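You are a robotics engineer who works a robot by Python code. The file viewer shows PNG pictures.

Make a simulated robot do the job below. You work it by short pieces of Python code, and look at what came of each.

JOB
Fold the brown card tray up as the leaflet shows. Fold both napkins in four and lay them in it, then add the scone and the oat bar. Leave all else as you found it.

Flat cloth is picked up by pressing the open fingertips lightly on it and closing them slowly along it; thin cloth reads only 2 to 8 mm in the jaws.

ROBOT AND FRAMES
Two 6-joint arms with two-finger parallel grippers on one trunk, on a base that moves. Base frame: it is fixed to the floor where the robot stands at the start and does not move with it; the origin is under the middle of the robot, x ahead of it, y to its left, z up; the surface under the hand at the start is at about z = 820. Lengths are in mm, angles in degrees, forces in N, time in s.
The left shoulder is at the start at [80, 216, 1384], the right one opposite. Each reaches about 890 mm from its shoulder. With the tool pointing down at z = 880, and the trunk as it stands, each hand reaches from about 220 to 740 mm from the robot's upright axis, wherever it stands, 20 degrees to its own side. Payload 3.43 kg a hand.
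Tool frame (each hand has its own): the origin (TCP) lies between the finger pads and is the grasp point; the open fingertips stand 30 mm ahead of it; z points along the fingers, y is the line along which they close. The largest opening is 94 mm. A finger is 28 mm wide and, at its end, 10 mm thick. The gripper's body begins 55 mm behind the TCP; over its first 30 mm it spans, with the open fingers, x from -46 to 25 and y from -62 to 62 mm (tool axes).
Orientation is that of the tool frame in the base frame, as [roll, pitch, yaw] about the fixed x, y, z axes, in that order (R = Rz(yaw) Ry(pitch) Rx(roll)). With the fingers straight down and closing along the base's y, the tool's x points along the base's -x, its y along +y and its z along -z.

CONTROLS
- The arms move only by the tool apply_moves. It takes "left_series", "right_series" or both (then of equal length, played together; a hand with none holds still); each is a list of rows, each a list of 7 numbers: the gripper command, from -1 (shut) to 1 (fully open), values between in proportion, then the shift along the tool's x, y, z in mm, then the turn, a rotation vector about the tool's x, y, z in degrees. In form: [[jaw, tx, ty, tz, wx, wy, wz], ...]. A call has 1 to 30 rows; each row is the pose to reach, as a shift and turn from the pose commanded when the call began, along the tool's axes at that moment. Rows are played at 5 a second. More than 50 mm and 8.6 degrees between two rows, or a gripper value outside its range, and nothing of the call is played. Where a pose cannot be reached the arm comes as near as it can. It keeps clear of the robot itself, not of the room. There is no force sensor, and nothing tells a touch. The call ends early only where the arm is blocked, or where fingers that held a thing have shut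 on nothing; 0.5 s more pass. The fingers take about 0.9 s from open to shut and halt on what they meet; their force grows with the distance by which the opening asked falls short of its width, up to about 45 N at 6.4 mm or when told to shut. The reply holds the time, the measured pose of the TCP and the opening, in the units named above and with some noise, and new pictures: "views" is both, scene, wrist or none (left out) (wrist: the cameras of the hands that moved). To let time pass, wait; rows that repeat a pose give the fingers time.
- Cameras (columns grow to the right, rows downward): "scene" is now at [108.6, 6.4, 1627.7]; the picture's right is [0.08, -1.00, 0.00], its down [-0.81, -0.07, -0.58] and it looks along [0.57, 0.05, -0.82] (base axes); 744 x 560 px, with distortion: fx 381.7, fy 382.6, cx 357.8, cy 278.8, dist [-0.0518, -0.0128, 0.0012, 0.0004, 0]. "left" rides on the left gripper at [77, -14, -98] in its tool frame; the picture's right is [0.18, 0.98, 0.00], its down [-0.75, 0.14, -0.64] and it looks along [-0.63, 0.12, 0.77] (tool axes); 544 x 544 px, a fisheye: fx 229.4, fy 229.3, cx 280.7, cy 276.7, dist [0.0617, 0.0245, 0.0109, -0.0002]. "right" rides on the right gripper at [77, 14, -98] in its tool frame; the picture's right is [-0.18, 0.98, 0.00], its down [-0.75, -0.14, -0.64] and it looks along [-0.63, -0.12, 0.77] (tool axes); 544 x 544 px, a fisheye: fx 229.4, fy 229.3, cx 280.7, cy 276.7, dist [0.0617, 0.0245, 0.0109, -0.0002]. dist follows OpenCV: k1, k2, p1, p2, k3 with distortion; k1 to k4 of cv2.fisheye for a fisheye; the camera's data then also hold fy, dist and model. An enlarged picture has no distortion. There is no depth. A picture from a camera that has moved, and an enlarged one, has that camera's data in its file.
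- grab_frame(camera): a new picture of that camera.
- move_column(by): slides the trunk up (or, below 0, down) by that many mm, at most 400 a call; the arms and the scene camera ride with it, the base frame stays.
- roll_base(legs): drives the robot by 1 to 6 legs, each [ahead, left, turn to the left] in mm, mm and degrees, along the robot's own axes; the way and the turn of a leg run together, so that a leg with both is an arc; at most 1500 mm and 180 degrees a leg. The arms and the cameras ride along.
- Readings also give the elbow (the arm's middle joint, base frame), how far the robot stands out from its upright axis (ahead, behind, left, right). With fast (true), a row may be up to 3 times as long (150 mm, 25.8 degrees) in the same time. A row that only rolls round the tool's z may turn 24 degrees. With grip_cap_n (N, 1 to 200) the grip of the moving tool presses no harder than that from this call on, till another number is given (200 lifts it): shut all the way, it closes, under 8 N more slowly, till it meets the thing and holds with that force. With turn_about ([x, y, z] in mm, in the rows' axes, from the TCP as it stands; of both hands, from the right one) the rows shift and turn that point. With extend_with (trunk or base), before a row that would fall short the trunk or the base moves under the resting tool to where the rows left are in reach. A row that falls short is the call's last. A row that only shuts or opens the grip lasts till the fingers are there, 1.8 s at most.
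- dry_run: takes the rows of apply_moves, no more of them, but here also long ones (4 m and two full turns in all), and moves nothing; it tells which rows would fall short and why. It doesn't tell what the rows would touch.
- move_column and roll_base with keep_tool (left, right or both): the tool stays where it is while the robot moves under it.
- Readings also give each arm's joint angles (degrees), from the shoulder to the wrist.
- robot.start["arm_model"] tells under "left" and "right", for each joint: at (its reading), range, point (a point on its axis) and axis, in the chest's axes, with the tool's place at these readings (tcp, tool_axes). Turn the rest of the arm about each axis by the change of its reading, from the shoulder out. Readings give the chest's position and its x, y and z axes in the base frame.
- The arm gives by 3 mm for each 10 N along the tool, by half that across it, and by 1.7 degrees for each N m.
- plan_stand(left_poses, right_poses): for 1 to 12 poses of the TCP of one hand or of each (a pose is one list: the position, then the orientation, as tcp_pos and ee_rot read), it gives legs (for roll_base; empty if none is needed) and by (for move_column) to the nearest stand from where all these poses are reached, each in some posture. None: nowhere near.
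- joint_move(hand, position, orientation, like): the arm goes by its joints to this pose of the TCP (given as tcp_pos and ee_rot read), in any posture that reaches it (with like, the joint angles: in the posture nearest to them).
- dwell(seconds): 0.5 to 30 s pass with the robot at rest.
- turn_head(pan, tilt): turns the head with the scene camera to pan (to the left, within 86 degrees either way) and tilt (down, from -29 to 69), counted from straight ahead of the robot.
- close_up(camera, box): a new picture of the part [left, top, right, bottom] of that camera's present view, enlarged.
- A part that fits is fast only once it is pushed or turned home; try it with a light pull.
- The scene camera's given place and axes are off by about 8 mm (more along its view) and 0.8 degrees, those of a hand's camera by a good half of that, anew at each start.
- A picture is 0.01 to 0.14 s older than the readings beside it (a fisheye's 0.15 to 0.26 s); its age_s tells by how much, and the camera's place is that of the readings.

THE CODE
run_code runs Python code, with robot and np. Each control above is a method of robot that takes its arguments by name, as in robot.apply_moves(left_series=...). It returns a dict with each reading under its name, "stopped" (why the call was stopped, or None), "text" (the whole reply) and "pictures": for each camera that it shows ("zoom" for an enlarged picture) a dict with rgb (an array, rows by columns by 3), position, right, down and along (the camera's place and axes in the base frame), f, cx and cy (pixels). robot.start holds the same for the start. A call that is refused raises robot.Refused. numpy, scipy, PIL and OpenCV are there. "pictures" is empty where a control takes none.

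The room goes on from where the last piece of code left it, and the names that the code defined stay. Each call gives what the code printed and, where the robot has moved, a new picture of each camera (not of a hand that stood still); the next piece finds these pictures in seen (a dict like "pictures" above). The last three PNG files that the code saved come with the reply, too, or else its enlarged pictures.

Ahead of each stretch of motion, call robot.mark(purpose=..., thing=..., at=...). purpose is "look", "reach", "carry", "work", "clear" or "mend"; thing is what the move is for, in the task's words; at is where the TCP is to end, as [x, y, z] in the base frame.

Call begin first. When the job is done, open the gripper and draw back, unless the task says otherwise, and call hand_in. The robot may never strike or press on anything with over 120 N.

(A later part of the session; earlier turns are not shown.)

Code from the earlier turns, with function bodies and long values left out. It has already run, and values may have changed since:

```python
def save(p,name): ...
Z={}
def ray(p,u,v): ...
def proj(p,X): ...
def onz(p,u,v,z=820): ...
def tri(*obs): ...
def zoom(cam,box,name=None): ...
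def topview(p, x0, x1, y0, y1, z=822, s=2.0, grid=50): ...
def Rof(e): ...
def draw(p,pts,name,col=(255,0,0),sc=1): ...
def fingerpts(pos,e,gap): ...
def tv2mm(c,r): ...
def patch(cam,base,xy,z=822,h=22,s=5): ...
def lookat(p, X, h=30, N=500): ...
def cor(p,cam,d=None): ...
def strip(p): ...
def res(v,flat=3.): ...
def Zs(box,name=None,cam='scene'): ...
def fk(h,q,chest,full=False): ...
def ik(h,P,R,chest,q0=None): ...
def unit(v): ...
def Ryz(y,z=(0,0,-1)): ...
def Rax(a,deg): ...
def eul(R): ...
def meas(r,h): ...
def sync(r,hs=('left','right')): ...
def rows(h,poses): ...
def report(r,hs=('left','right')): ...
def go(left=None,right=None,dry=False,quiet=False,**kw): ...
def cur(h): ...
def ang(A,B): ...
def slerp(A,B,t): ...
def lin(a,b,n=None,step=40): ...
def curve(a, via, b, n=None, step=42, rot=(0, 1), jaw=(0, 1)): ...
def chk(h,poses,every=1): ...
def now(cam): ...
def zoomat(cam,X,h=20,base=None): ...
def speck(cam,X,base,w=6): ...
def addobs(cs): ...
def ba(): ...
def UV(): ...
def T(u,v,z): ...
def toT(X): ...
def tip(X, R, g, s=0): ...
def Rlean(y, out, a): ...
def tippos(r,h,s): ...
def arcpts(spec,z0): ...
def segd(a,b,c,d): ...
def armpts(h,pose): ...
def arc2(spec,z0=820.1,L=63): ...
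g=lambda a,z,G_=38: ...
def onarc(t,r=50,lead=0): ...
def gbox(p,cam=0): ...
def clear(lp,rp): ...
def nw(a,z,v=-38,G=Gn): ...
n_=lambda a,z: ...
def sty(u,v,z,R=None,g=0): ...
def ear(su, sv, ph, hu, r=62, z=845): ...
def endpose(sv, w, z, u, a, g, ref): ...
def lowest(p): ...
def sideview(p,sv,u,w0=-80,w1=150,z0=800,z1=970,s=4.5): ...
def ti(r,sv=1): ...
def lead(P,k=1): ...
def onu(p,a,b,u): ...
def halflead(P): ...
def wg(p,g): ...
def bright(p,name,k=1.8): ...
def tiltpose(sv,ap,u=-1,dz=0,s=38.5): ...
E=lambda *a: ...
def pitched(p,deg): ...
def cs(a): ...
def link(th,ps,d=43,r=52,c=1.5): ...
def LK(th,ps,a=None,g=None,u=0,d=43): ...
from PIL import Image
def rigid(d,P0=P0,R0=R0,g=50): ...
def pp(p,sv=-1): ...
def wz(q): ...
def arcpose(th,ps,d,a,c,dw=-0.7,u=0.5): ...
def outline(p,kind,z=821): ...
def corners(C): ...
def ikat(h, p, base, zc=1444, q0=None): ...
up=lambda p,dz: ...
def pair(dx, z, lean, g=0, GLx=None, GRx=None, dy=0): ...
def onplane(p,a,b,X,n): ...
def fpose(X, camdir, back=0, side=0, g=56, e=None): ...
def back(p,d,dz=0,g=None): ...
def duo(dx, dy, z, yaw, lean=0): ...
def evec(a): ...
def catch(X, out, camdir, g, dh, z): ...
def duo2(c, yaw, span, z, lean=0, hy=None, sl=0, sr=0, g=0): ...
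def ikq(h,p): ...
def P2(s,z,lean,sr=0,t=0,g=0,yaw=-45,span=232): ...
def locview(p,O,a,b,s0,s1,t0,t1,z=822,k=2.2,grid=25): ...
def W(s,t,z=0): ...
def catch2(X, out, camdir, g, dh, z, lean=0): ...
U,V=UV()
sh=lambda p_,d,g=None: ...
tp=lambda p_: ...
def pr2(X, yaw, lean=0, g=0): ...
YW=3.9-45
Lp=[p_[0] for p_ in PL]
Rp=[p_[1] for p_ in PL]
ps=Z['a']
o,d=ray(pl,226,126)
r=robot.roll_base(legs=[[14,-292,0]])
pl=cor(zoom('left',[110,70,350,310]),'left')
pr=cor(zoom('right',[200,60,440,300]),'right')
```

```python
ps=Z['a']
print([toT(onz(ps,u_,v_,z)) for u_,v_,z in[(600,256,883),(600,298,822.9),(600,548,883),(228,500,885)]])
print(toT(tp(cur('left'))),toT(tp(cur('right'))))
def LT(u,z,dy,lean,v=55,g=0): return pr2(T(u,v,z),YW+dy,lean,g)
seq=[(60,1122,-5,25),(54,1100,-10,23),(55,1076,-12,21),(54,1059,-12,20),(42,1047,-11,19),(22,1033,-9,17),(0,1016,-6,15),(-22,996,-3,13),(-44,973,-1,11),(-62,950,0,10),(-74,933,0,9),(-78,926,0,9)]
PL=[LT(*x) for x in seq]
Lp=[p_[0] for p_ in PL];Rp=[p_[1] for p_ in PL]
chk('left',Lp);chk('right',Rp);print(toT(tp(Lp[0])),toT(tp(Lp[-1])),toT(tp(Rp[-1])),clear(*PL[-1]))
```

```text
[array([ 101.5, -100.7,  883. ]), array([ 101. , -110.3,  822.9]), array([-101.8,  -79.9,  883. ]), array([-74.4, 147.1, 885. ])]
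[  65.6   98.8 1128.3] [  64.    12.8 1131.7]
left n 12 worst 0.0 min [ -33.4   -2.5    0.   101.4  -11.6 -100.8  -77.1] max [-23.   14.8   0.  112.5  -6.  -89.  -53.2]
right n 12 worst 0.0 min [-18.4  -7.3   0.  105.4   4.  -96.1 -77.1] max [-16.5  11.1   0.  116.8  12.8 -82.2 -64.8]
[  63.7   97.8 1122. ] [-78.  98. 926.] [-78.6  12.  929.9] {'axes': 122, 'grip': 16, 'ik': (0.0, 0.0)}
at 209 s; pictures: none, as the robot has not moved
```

```python
robot.mark(purpose='work',thing='purple napkin, second fold in the tray',at=list(map(float,Lp[-1][0])))
r=go(left=Lp,right=Rp)
def trayviews(name='a.png',z=824,cams=('scene','left','right'),box=[300,280,500,420]):
    P_={'scene':lambda:Zs(box,'s'),'left':lambda:cor(now('left'),'left'),'right':lambda:cor(now('right'),'right')}
    ims=[locview(P_[c](),T(0,0,0),U,V,-115,115,-160,160,z=z,k=2.4) for c in cams]
    Image.fromarray(np.clip(np.vstack(ims)*1.5,0,255).astype(np.uint8)).save(name)
trayviews()
```

```text
left at [446.6 180.2 955.4] err [ 0.3 -1.8  0.1] rot err [ 0.1 -0.   0.2] gap 2.9 q [-33.4, -2.5, 0.0, 101.5, -7.6, -89.1, -53.0]
right at [452.6  86.4 958.1] err [ 0.3 -1.6  0.1] rot err [ 0.2 -0.1 -0. ] gap 2.9 q [-17.6, -7.4, 0.0, 105.6, 12.8, -82.1, -77.0]
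t 212.3 stopped None chest [38.2, 148.9, 1506.2]
at 213 s; pictures: scene, right, left, s.png, a.png
```

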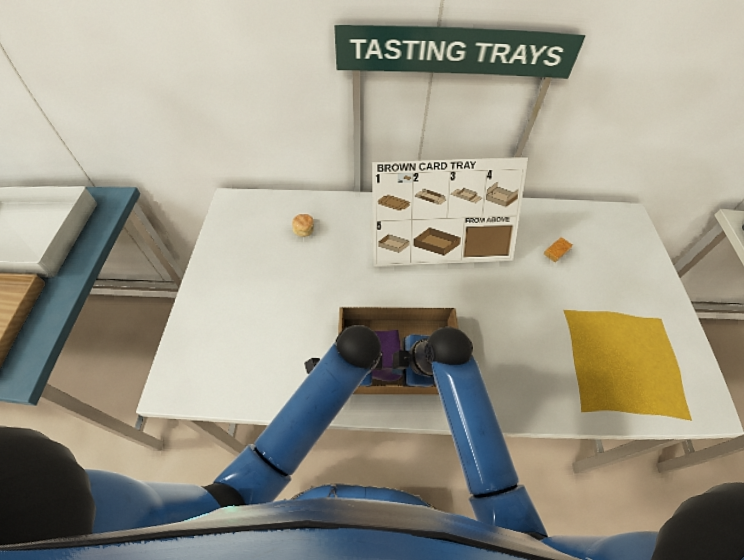

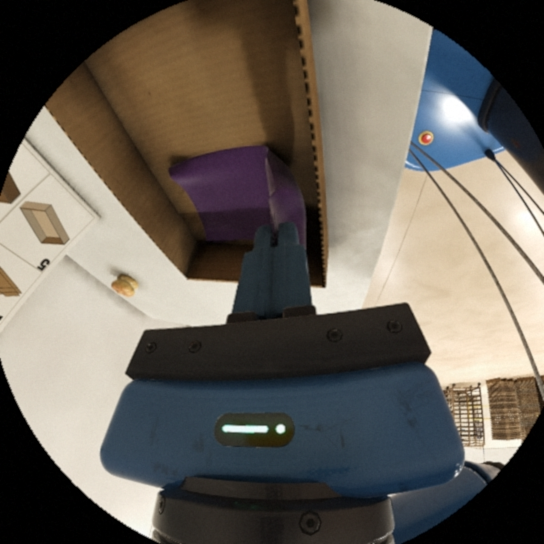

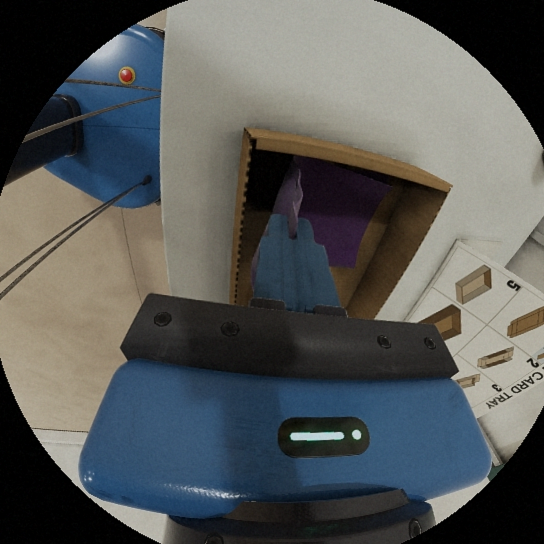

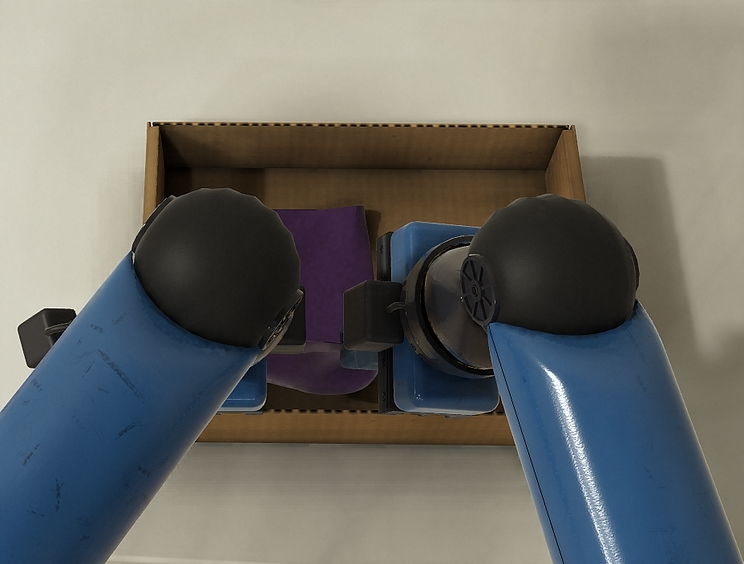

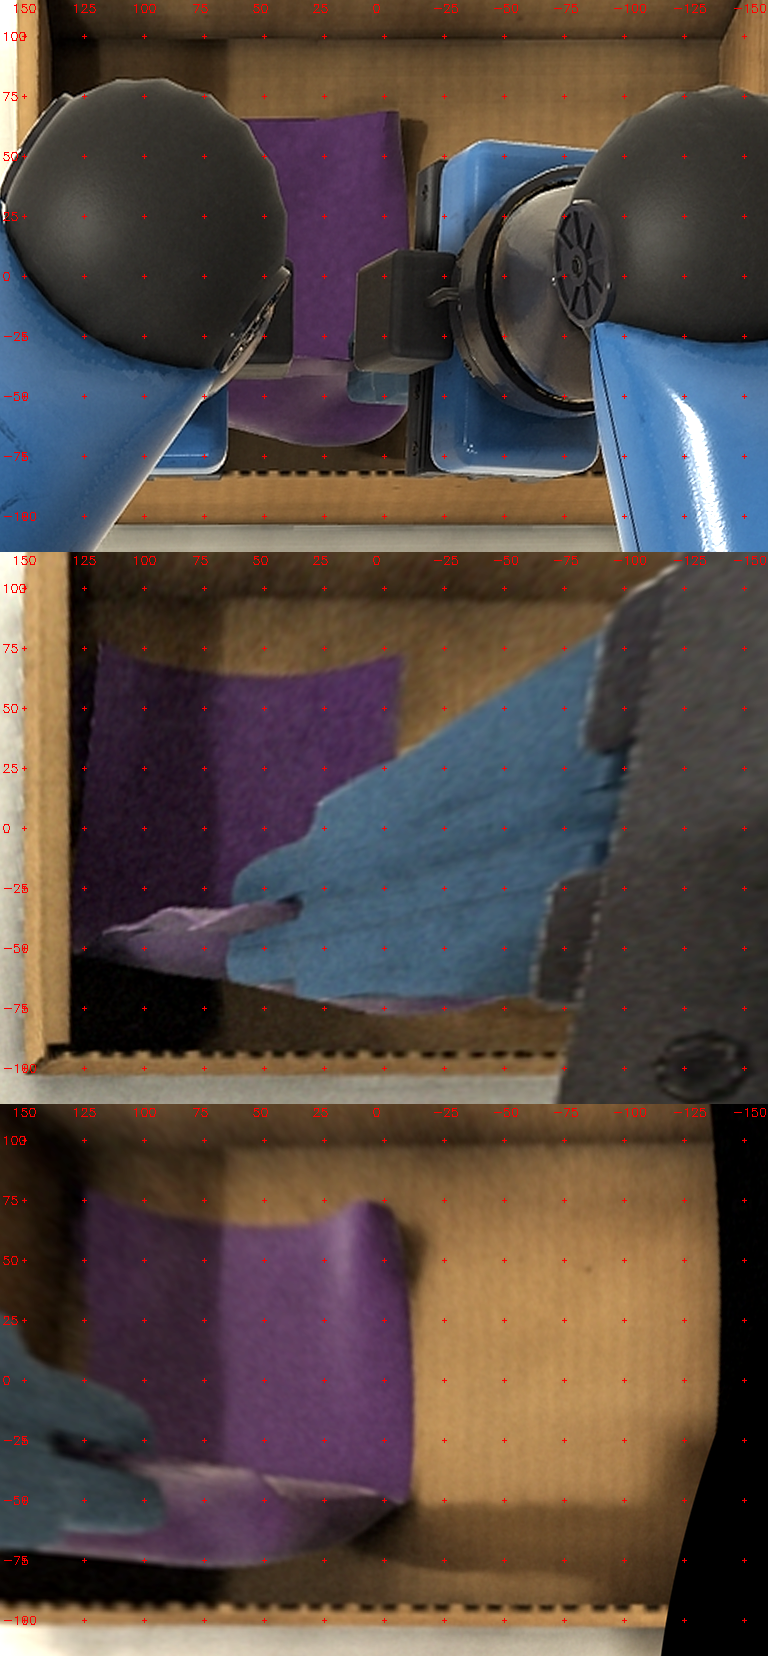

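```python
pl=cor(zoom('left',[235,135,405,305]),'left');bright(pl,'b.png',3.2)
pr=cor(zoom('right',[160,115,330,285]),'right');bright(pr,'c.png',1.8)
Zs([345,320,415,395],'a')
```

```text
at 213 s; pictures: b.png, c.png, a.png
```

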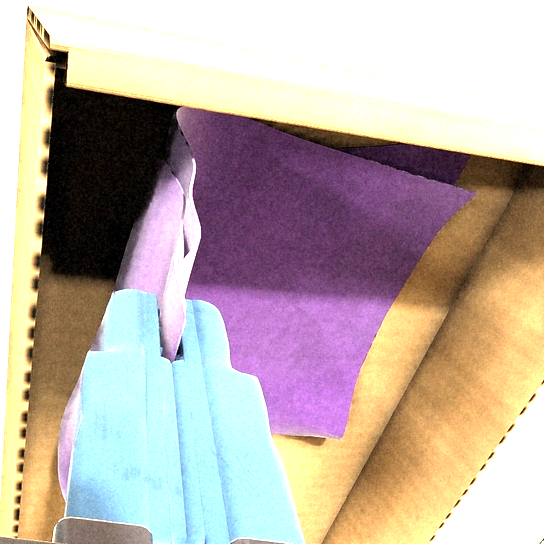

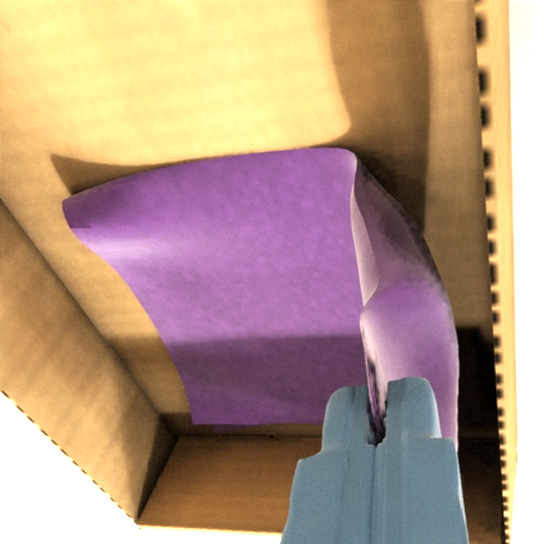

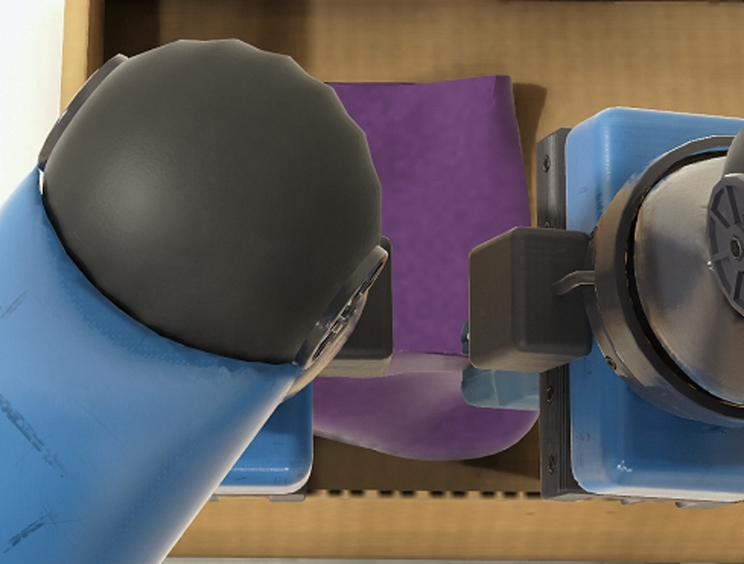

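```python
seq=[(-82,915,0,8),(-82,906,0,7),(-68,905,0,5),(-48,898,0,3),(-28,885,0,1),(-8,868,0,-1),(8,852,0,-3),(19,840,0,-4),(25,833,0,-5)]
PL=[LT(*x,v=56) for x in seq]
Lp=[p_[0] for p_ in PL];Rp=[p_[1] for p_ in PL]
chk('left',Lp);chk('right',Rp)
def wallclear(p_,cam):
    G=gbox(p_,cam);Q=np.array([toT(x) for x in G]);m=Q[:,2]<886
    if not m.any(): return 99
    return round(min((100.4-np.abs(Q[m,0])).min(),(140-np.abs(Q[m,1])).min()))
print([(wallclear(p1,-14),wallclear(p2,14)) for p1,p2 in PL])
r=go(left=Lp,right=Rp)
trayviews()
pl=cor(zoom('left',[160,120,380,340]),'left');bright(pl,'b.png',3)
pr=cor(zoom('right',[180,120,400,340]),'right');bright(pr,'c.png',1.8)
```

```text
left n 9 worst 0.0 min [-33.   -2.8   0.   50.1  -6.9 -88.4 -64.9] max [-21.3  24.    0.  100.    0.7 -75.5 -53.4]
right n 9 worst 0.0 min [-18.2  -7.2   0.   52.1  12.8 -83.7 -84. ] max [-13.4  22.1   0.  103.5  16.7 -73.6 -76.7]
[(99, 99), (99, 99), (99, 99), (99, 99), (27, 60), (27, 80), (27, 80), (27, 69), (27, 62)]
left at [556.8 188.2 864.7] err [ 0.5 -2.3  1.7] rot err [-0.3 -0.1  0.2] gap 3.1 q [-21.4, 24.1, 0.0, 50.3, 0.9, -75.6, -64.7]
right at [563.5  94.7 867.6] err [ 0.5 -1.8  1.8] rot err [ 0.2  0.1 -0. ] gap 3.1 q [-13.0, 22.1, 0.0, 52.4, 16.8, -74.0, -84.3]
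t 214.7 stopped None chest [37.1, 148.7, 1506.3]
at 215 s; pictures: scene, right, left, a.png, b.png, c.png
```

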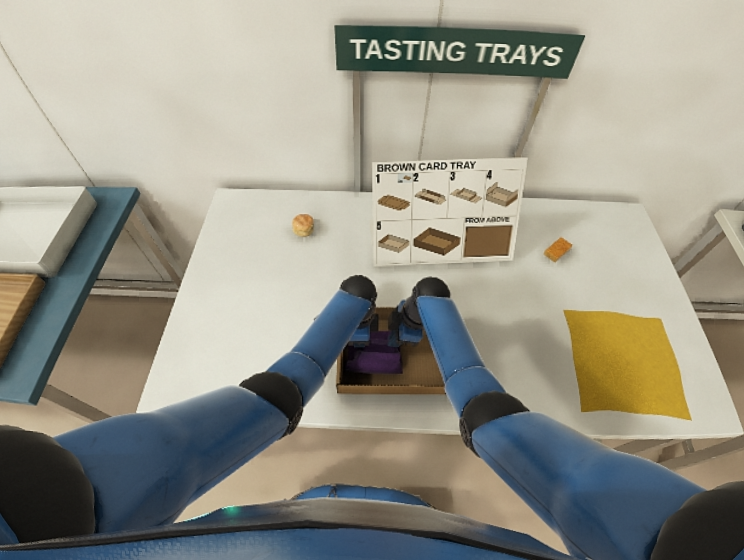

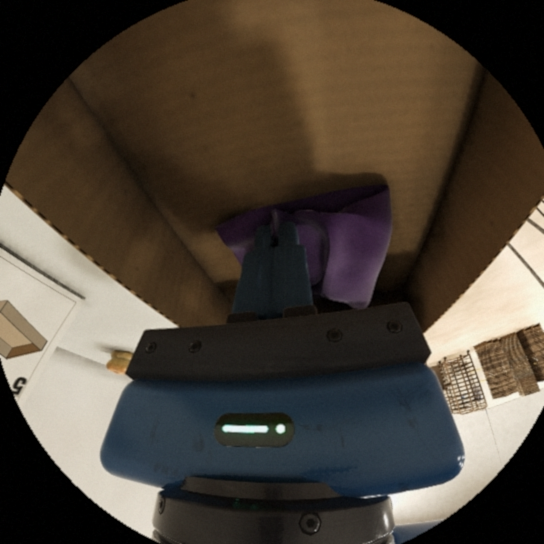

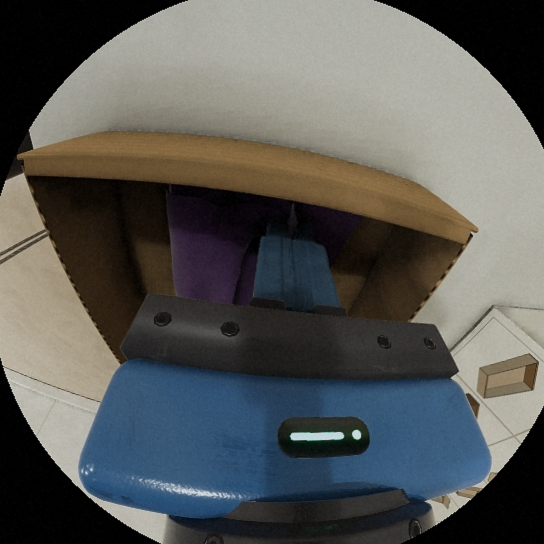

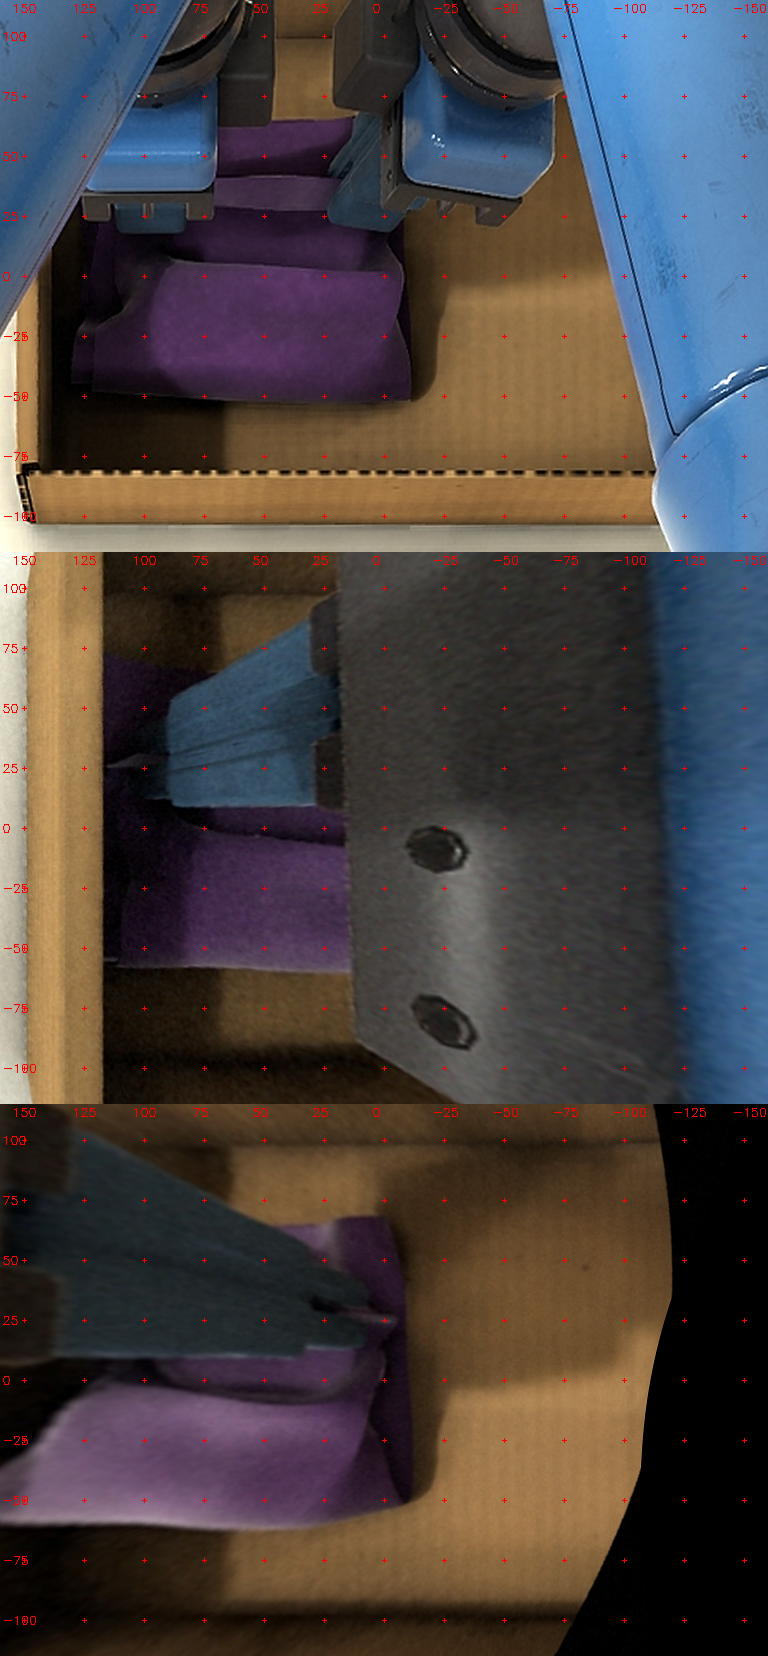

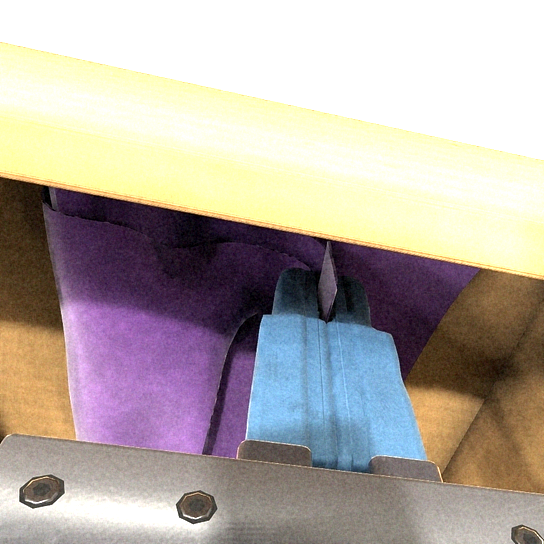

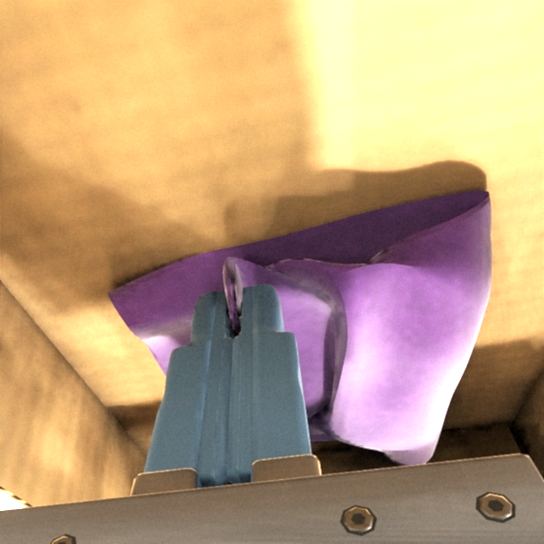

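```python
seq=[(26,837,0,-4,55,22),(30,839,0,-4,55,32),(40,846,0,-4,55,32),(46,860,0,-3,55,30),(40,872,0,-2,55,26)]
PL=[LT(u_,z,dy,l,v=v_+1.5,g=g) for u_,z,dy,l,v_,g in seq]
Lp=[p_[0] for p_ in PL];Rp=[p_[1] for p_ in PL]
chk('left',Lp);chk('right',Rp);print([(wallclear(p1,-14),wallclear(p2,14)) for p1,p2 in PL])
robot.mark(purpose='clear',thing='purple napkin, held end',at=list(map(float,Lp[-1][0])))
r=go(left=Lp,right=Rp)
trayviews()
pl=cor(zoom('left',[160,120,380,340]),'left');bright(pl,'b.png',3)
pr=cor(zoom('right',[180,120,400,340]),'right');bright(pr,'c.png',1.8)
```

```text
left n 5 worst 0.0 min [-21.4  21.8   0.   50.5  -0.6 -81.3 -65.5] max [-20.6  25.3   0.   60.8   0.3 -75.8 -64.8]
right n 5 worst 0.0 min [-13.5  20.2   0.   52.1  15.8 -78.8 -84. ] max [-13.2  23.7   0.   62.3  16.5 -73.8 -82.4]
[(26, 51), (27, 42), (26, 32), (27, 27), (27, 35)]
left at [570.  189.9 902.1] err [ 0.3 -2.   0.1] rot err [0.2 0.2 0.2] gap 26.0 q [-21.4, 21.9, 0.0, 60.9, -0.8, -81.7, -64.4]
right at [576.2  95.9 904.7] err [ 0.  -2.  -0.1] rot err [ 0.1 -0.1 -0.1] gap 26.0 q [-13.1, 19.7, 0.0, 63.3, 15.9, -79.0, -82.6]
t 216.7 stopped None chest [38.6, 149.0, 1506.2]
at 217 s; pictures: scene, right, left, a.png, b.png, c.png
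```

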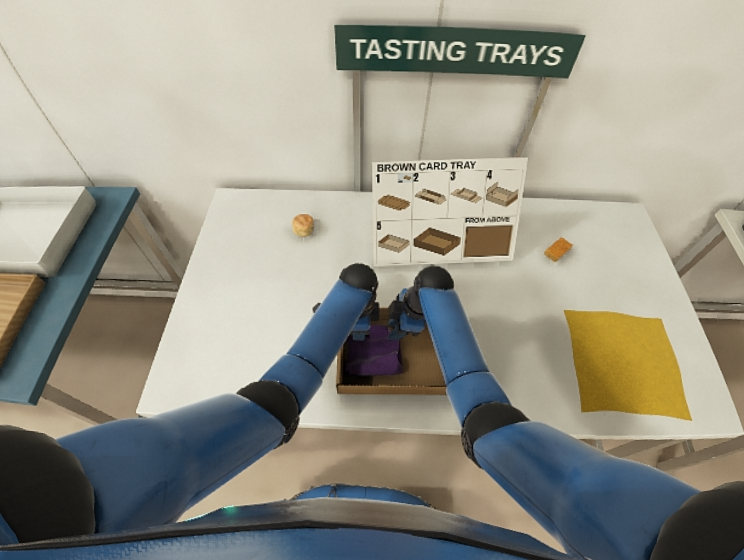

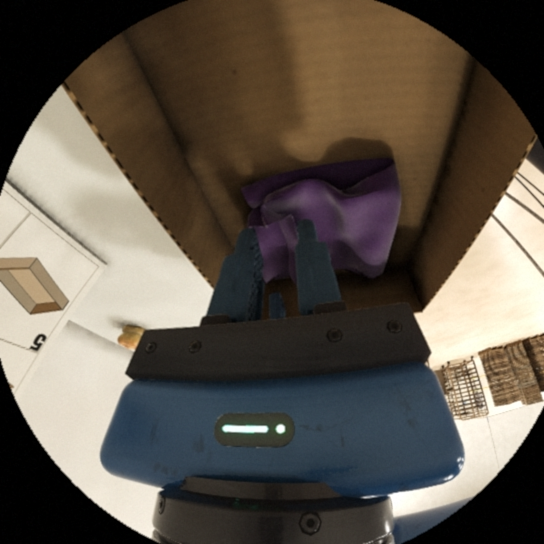

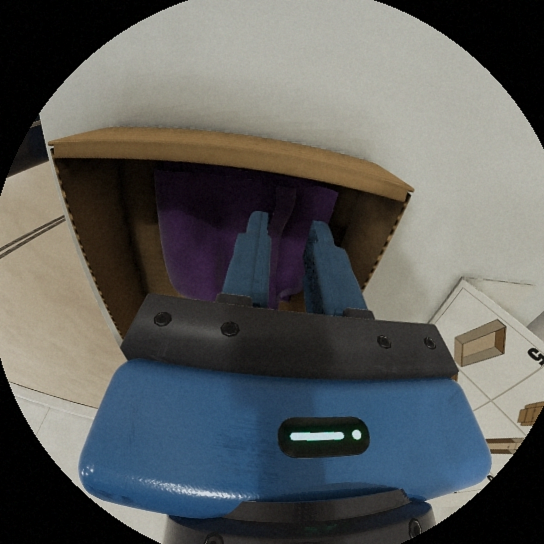

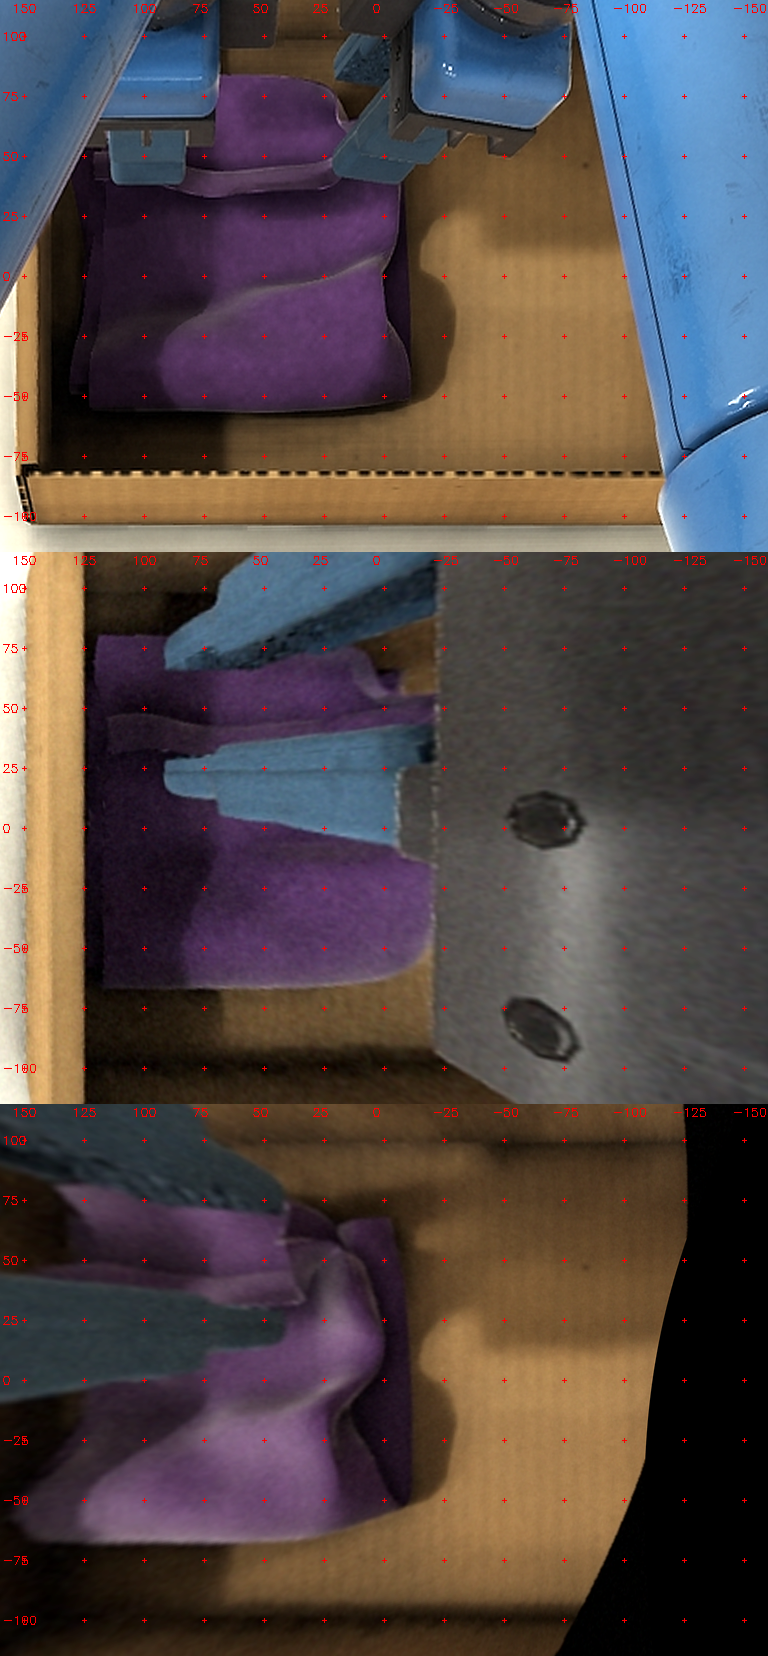

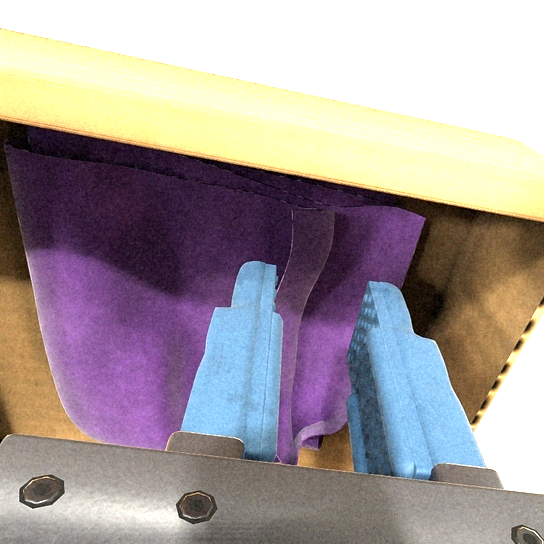

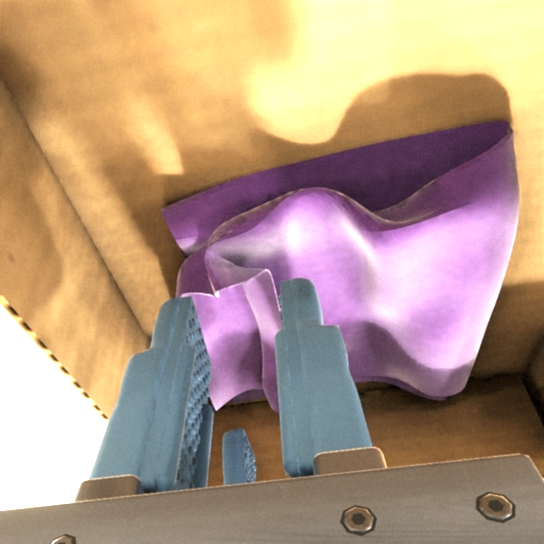

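```python
ps=Zs([338,310,418,385],'s');bright(ps,'a.png',2.2)
pl=cor(zoom('left',[215,160,355,300]),'left');bright(pl,'b.png',3.5)
pr=cor(zoom('right',[225,150,345,270]),'right');bright(pr,'c.png',1.5)
```

```text
at 217 s; pictures: a.png, b.png, c.png
```

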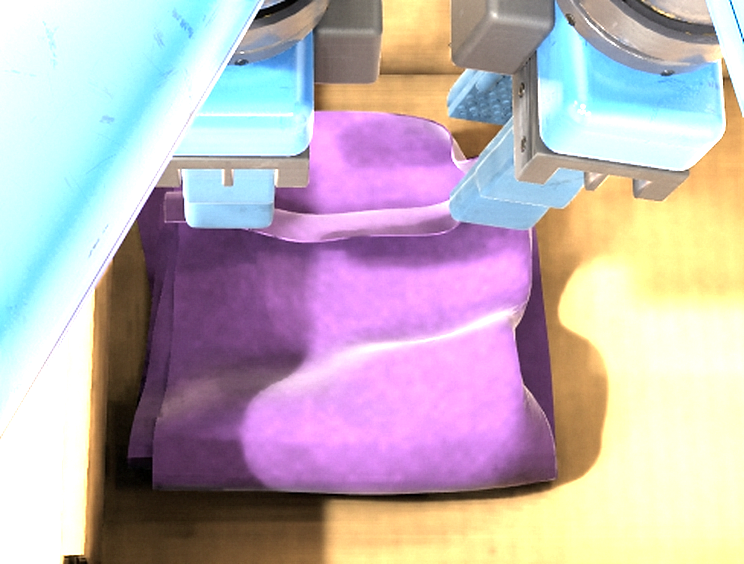

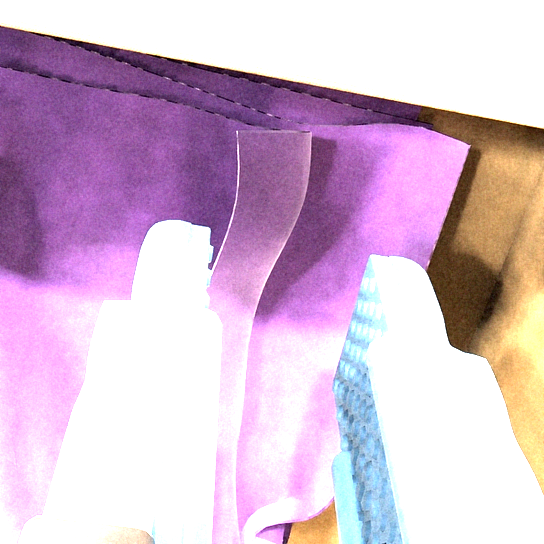

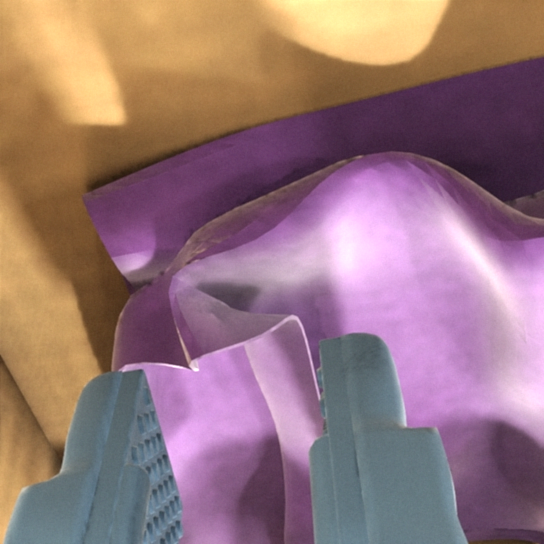

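```python
def TT(*o):
    X,e=tri(*o);return toT(X).round(1),e
print('flap edge L',TT((pl,237,131),(ps,165,222)),TT((pl,237,131),(ps,165,192)))
print('flap bend L',TT((pl,311,131),(ps,165,192)))
print('fold corner lower',TT((pr,85,194),(ps,529,150)))
print('R pts',TT((pr,298,317),(ps,455,232)),TT((pr,192,368),(ps,455,165)),TT((pr,120,370),(ps,440,120)))
print('valley',TT((pr,505,212),(ps,515,318)),'arch',TT((pr,390,153),(ps,530,255)))
print('2nd corner',toT(onz(pl,470,145,828)),'lower corner',toT(onz(pl,432,124,826)))
```

```text
flap edge L (array([ 29.7, 119.6, 845.6]), [0.1, 0.1]) (array([ 30.7, 121.8, 861.6]), [3.3, 3.3])
flap bend L (array([ 44.1, 120. , 838.9]), [0.2, 0.2])
fold corner lower (array([ 64.5,  -7. , 831.8]), [0.2, 0.2])
R pts (array([ 30.2,  20.9, 839.6]), [0.6, 0.6]) (array([ 50.8,  20.7, 849.3]), [0.6, 0.6]) (array([ 68.3,  24.6, 843.8]), [1.5, 1.5])
valley (array([ -5.5,   1.6, 846.2]), [1.2, 1.2]) arch (array([ 15.3,  -6.9, 842. ]), [5.2, 5.2])
2nd corner [ 79.6 119.7 828. ] lower corner [ 70.9 121.9 826. ]
at 217 s; pictures: none, as the robot has not moved
```

```python
def iron(un,zn,uf,zf,v,side,lean=0,dv=2.0):
    # lowest points of the near and far fingertip in the tray's frame; side +1: camera to the left
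    d=np.hypot(uf-un,zf-zn);t=np.degrees(np.arctan2(zf-zn,uf-un))
    R=Rax(U,-side*lean)@Rax(V,-t)@Ryz(side*U)
    c=T((un+uf)/2,v+dv,(zn+zf)/2+5+12.5*np.sin(np.radians(lean)))   # midway between the tips' round ends
    return tip(c+R@[0,0,5],R,min(94,d-10))
def iron2(un,zn,uf,zf): return iron(un,zn,uf,zf,98,1,2),iron(un,zn,uf,zf,14,-1,12)
t=iron2(2,825,18,827);print(t[0][1][:,2],t[1][1][:,2],clear(*t),toT(tp(t[0])),toT(tp(t[1])),toT(tp(cur('left'))))
seq=[(10,866,32,867),(2,858,18,860),(2,842,18,844),(2,830,18,832),(2,824.8,18,827),(2,824.8,27,828.5),(2,824.8,37,829),(2,824.8,47,829),(2,824.8,57,829)]
PL=[iron2(*x) for x in seq]
Lp=[p_[0] for p_ in PL];Rp=[p_[1] for p_ in PL]
Lp=Lp[:4]+lead(Lp[4:]);Rp=Rp[:4]+lead(Rp[4:]);Lp[0]=wg(Lp[0],6);Rp[0]=wg(Rp[0],6)
chk('left',Lp);chk('right',Rp);print([(wallclear(p1,-14),wallclear(p2,14)) for p1,p2 in PL],[clear(*p_)['grip'] for p_ in PL])
print([round(ang(a_[1],b_[1]),1) for a_,b_ in zip([cur('right')]+Rp,Rp)],[round(p_[2]) for p_ in Lp])
```

```text
[ 0.1 -0.  -1. ] [ 0.1  0.2 -1. ] {'axes': 114, 'grip': 9, 'ik': (0.0, 0.0)} [ 10.6  99.8 826.5] [ 10.6  17.  828.7] [ 40.   99.5 872. ]
left n 9 worst 0.0 min [-23.3  12.6   0.   55.6  -2.2 -80.9 -64.7] max [-21.4  19.7   0.   71.7   0.7 -69.1 -62.1]
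right n 9 worst 0.0 min [-17.3  11.7   0.   56.   10.3 -79.  -80.8] max [-16.2  19.2   0.   72.5  11.5 -66.7 -77.9]
[(26, 61), (25, 75), (25, 75), (18, 75), (18, 75), (18, 66), (18, 56), (18, 45), (18, 34)] [10, 9, 9, 9, 9, 9, 9, 10, 10]
[np.float64(4.2), np.float64(4.5), np.float64(0.0), np.float64(0.0), np.float64(0.7), np.float64(0.6), np.float64(1.6), np.float64(1.5), np.float64(1.0)] [6, 6, 6, 6, 15, 25, 35, 45, 45]
at 217 s; pictures: none, as the robot has not moved
```

```python
robot.mark(purpose='work',thing='purple napkin, smoothing its top flat',at=list(map(float,Lp[-1][0])))
r=go(left=Lp,right=Rp)
ps=Zs([338,310,418,385],'s');bright(ps,'a.png',2.0)
pl=cor(zoom('left',[150,130,400,380]),'left');bright(pl,'b.png',3.2)
pr=cor(zoom('right',[170,130,420,380]),'right');bright(pr,'c.png',1.7)
```

```text
left at [558.5 190.6 858.7] err [ 0.5 -1.9  1.5] rot err [ 0.3  0.2 -0. ] gap 44.9 q [-21.6, 20.1, 0.0, 55.4, -0.3, -70.9, -64.2]
right at [564.2 100.7 859.7] err [ 0.1 -2.   0.8] rot err [-0.   0.1 -0.3] gap 45.4 q [-16.0, 19.0, 0.0, 56.4, 11.5, -68.9, -80.7]
t 219.6 stopped None chest [37.9, 148.9, 1506.2]
at 220 s; pictures: scene, right, left, a.png, b.png, c.png
```

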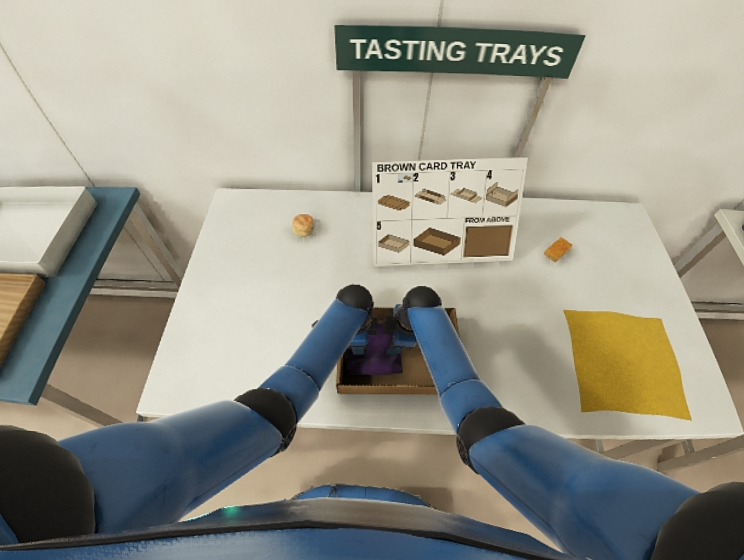

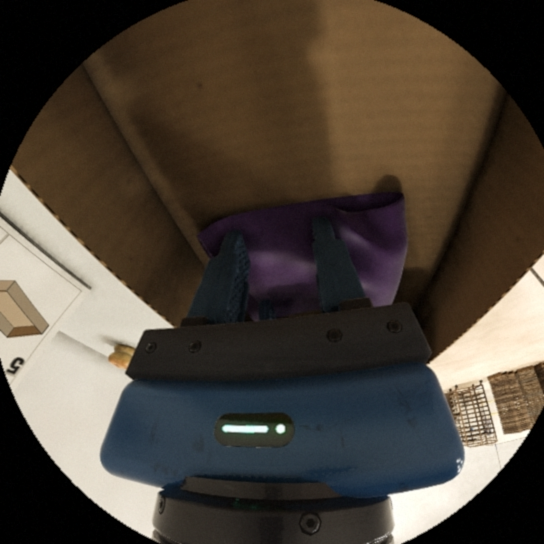

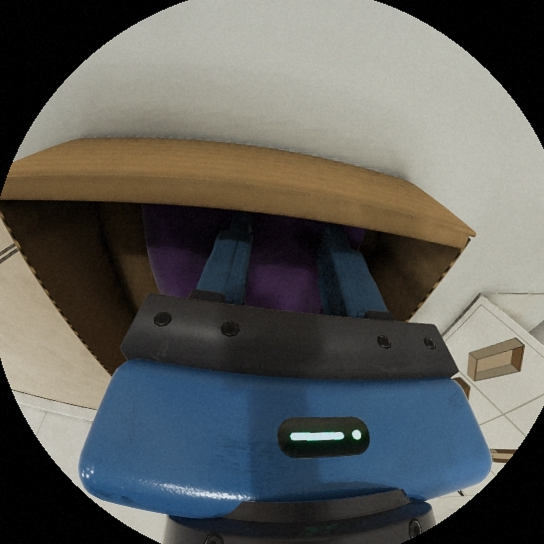

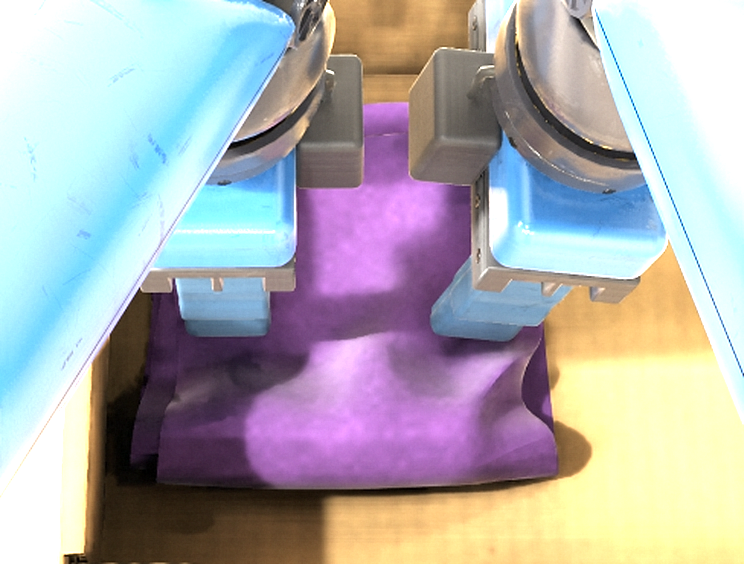

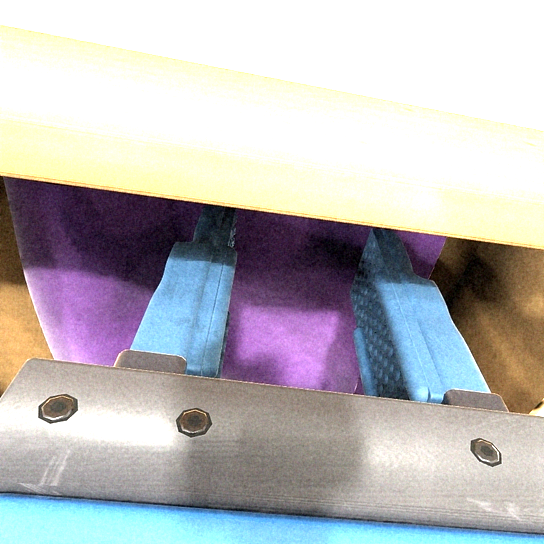

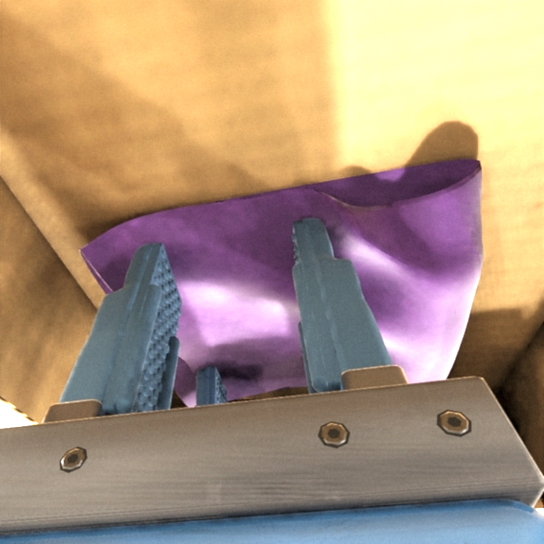

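```python
seq=[(2,828,57,825.5),(-4,829.5,57,824.8),(-14,830,57,824.8),(-25,830,57,824.8),(-36,830,57,824.8),(-46,829.5,57,824.8),(-47,826,57,824.8),(-47,824.3,57,824.3)]
PL=[iron2(*x) for x in seq]
Lp=lead([p_[0] for p_ in PL]);Rp=lead([p_[1] for p_ in PL])
chk('left',Lp);chk('right',Rp);print([(wallclear(p1,-14),wallclear(p2,14)) for p1,p2 in PL],[clear(*p_)['grip'] for p_ in PL])
r=go(left=Lp,right=Rp)
ps=Zs([338,310,418,385],'s');bright(ps,'a.png',2.0)
pl=cor(zoom('left',[120,130,400,410]),'left');bright(pl,'b.png',3.2)
pr=cor(zoom('right',[150,110,430,390]),'right');bright(pr,'c.png',1.7)
```

```text
left n 8 worst 0.0 min [-21.7  18.7   0.   44.3   1.9 -76.5 -67.6] max [-19.7  26.8   0.   56.8   3.8 -73.4 -64.8]
right n 8 worst 0.0 min [-16.4  18.    0.   43.8  12.2 -75.2 -83.1] max [-15.4  26.7   0.   57.3  13.2 -72.  -80.9]
[(18, 28), (18, 26), (18, 26), (18, 27), (18, 27), (18, 28), (18, 30), (18, 30)] [10, 10, 10, 10, 10, 10, 10, 10]
left at [535.1 188.7 856.6] err [-0.3 -2.3  1.9] rot err [ 0.3 -0.1  0.2] gap 93.4 q [-22.2, 18.7, 0.0, 57.2, 1.5, -75.1, -64.1]
right at [542.2  98.8 858.1] err [ 0.6 -2.3  1.7] rot err [0.2 0.2 0. ] gap 93.4 q [-16.0, 18.0, 0.0, 57.7, 12.5, -73.7, -81.3]
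t 221.5 stopped None chest [37.5, 148.9, 1506.3]
at 222 s; pictures: scene, right, left, a.png, b.png, c.png
```

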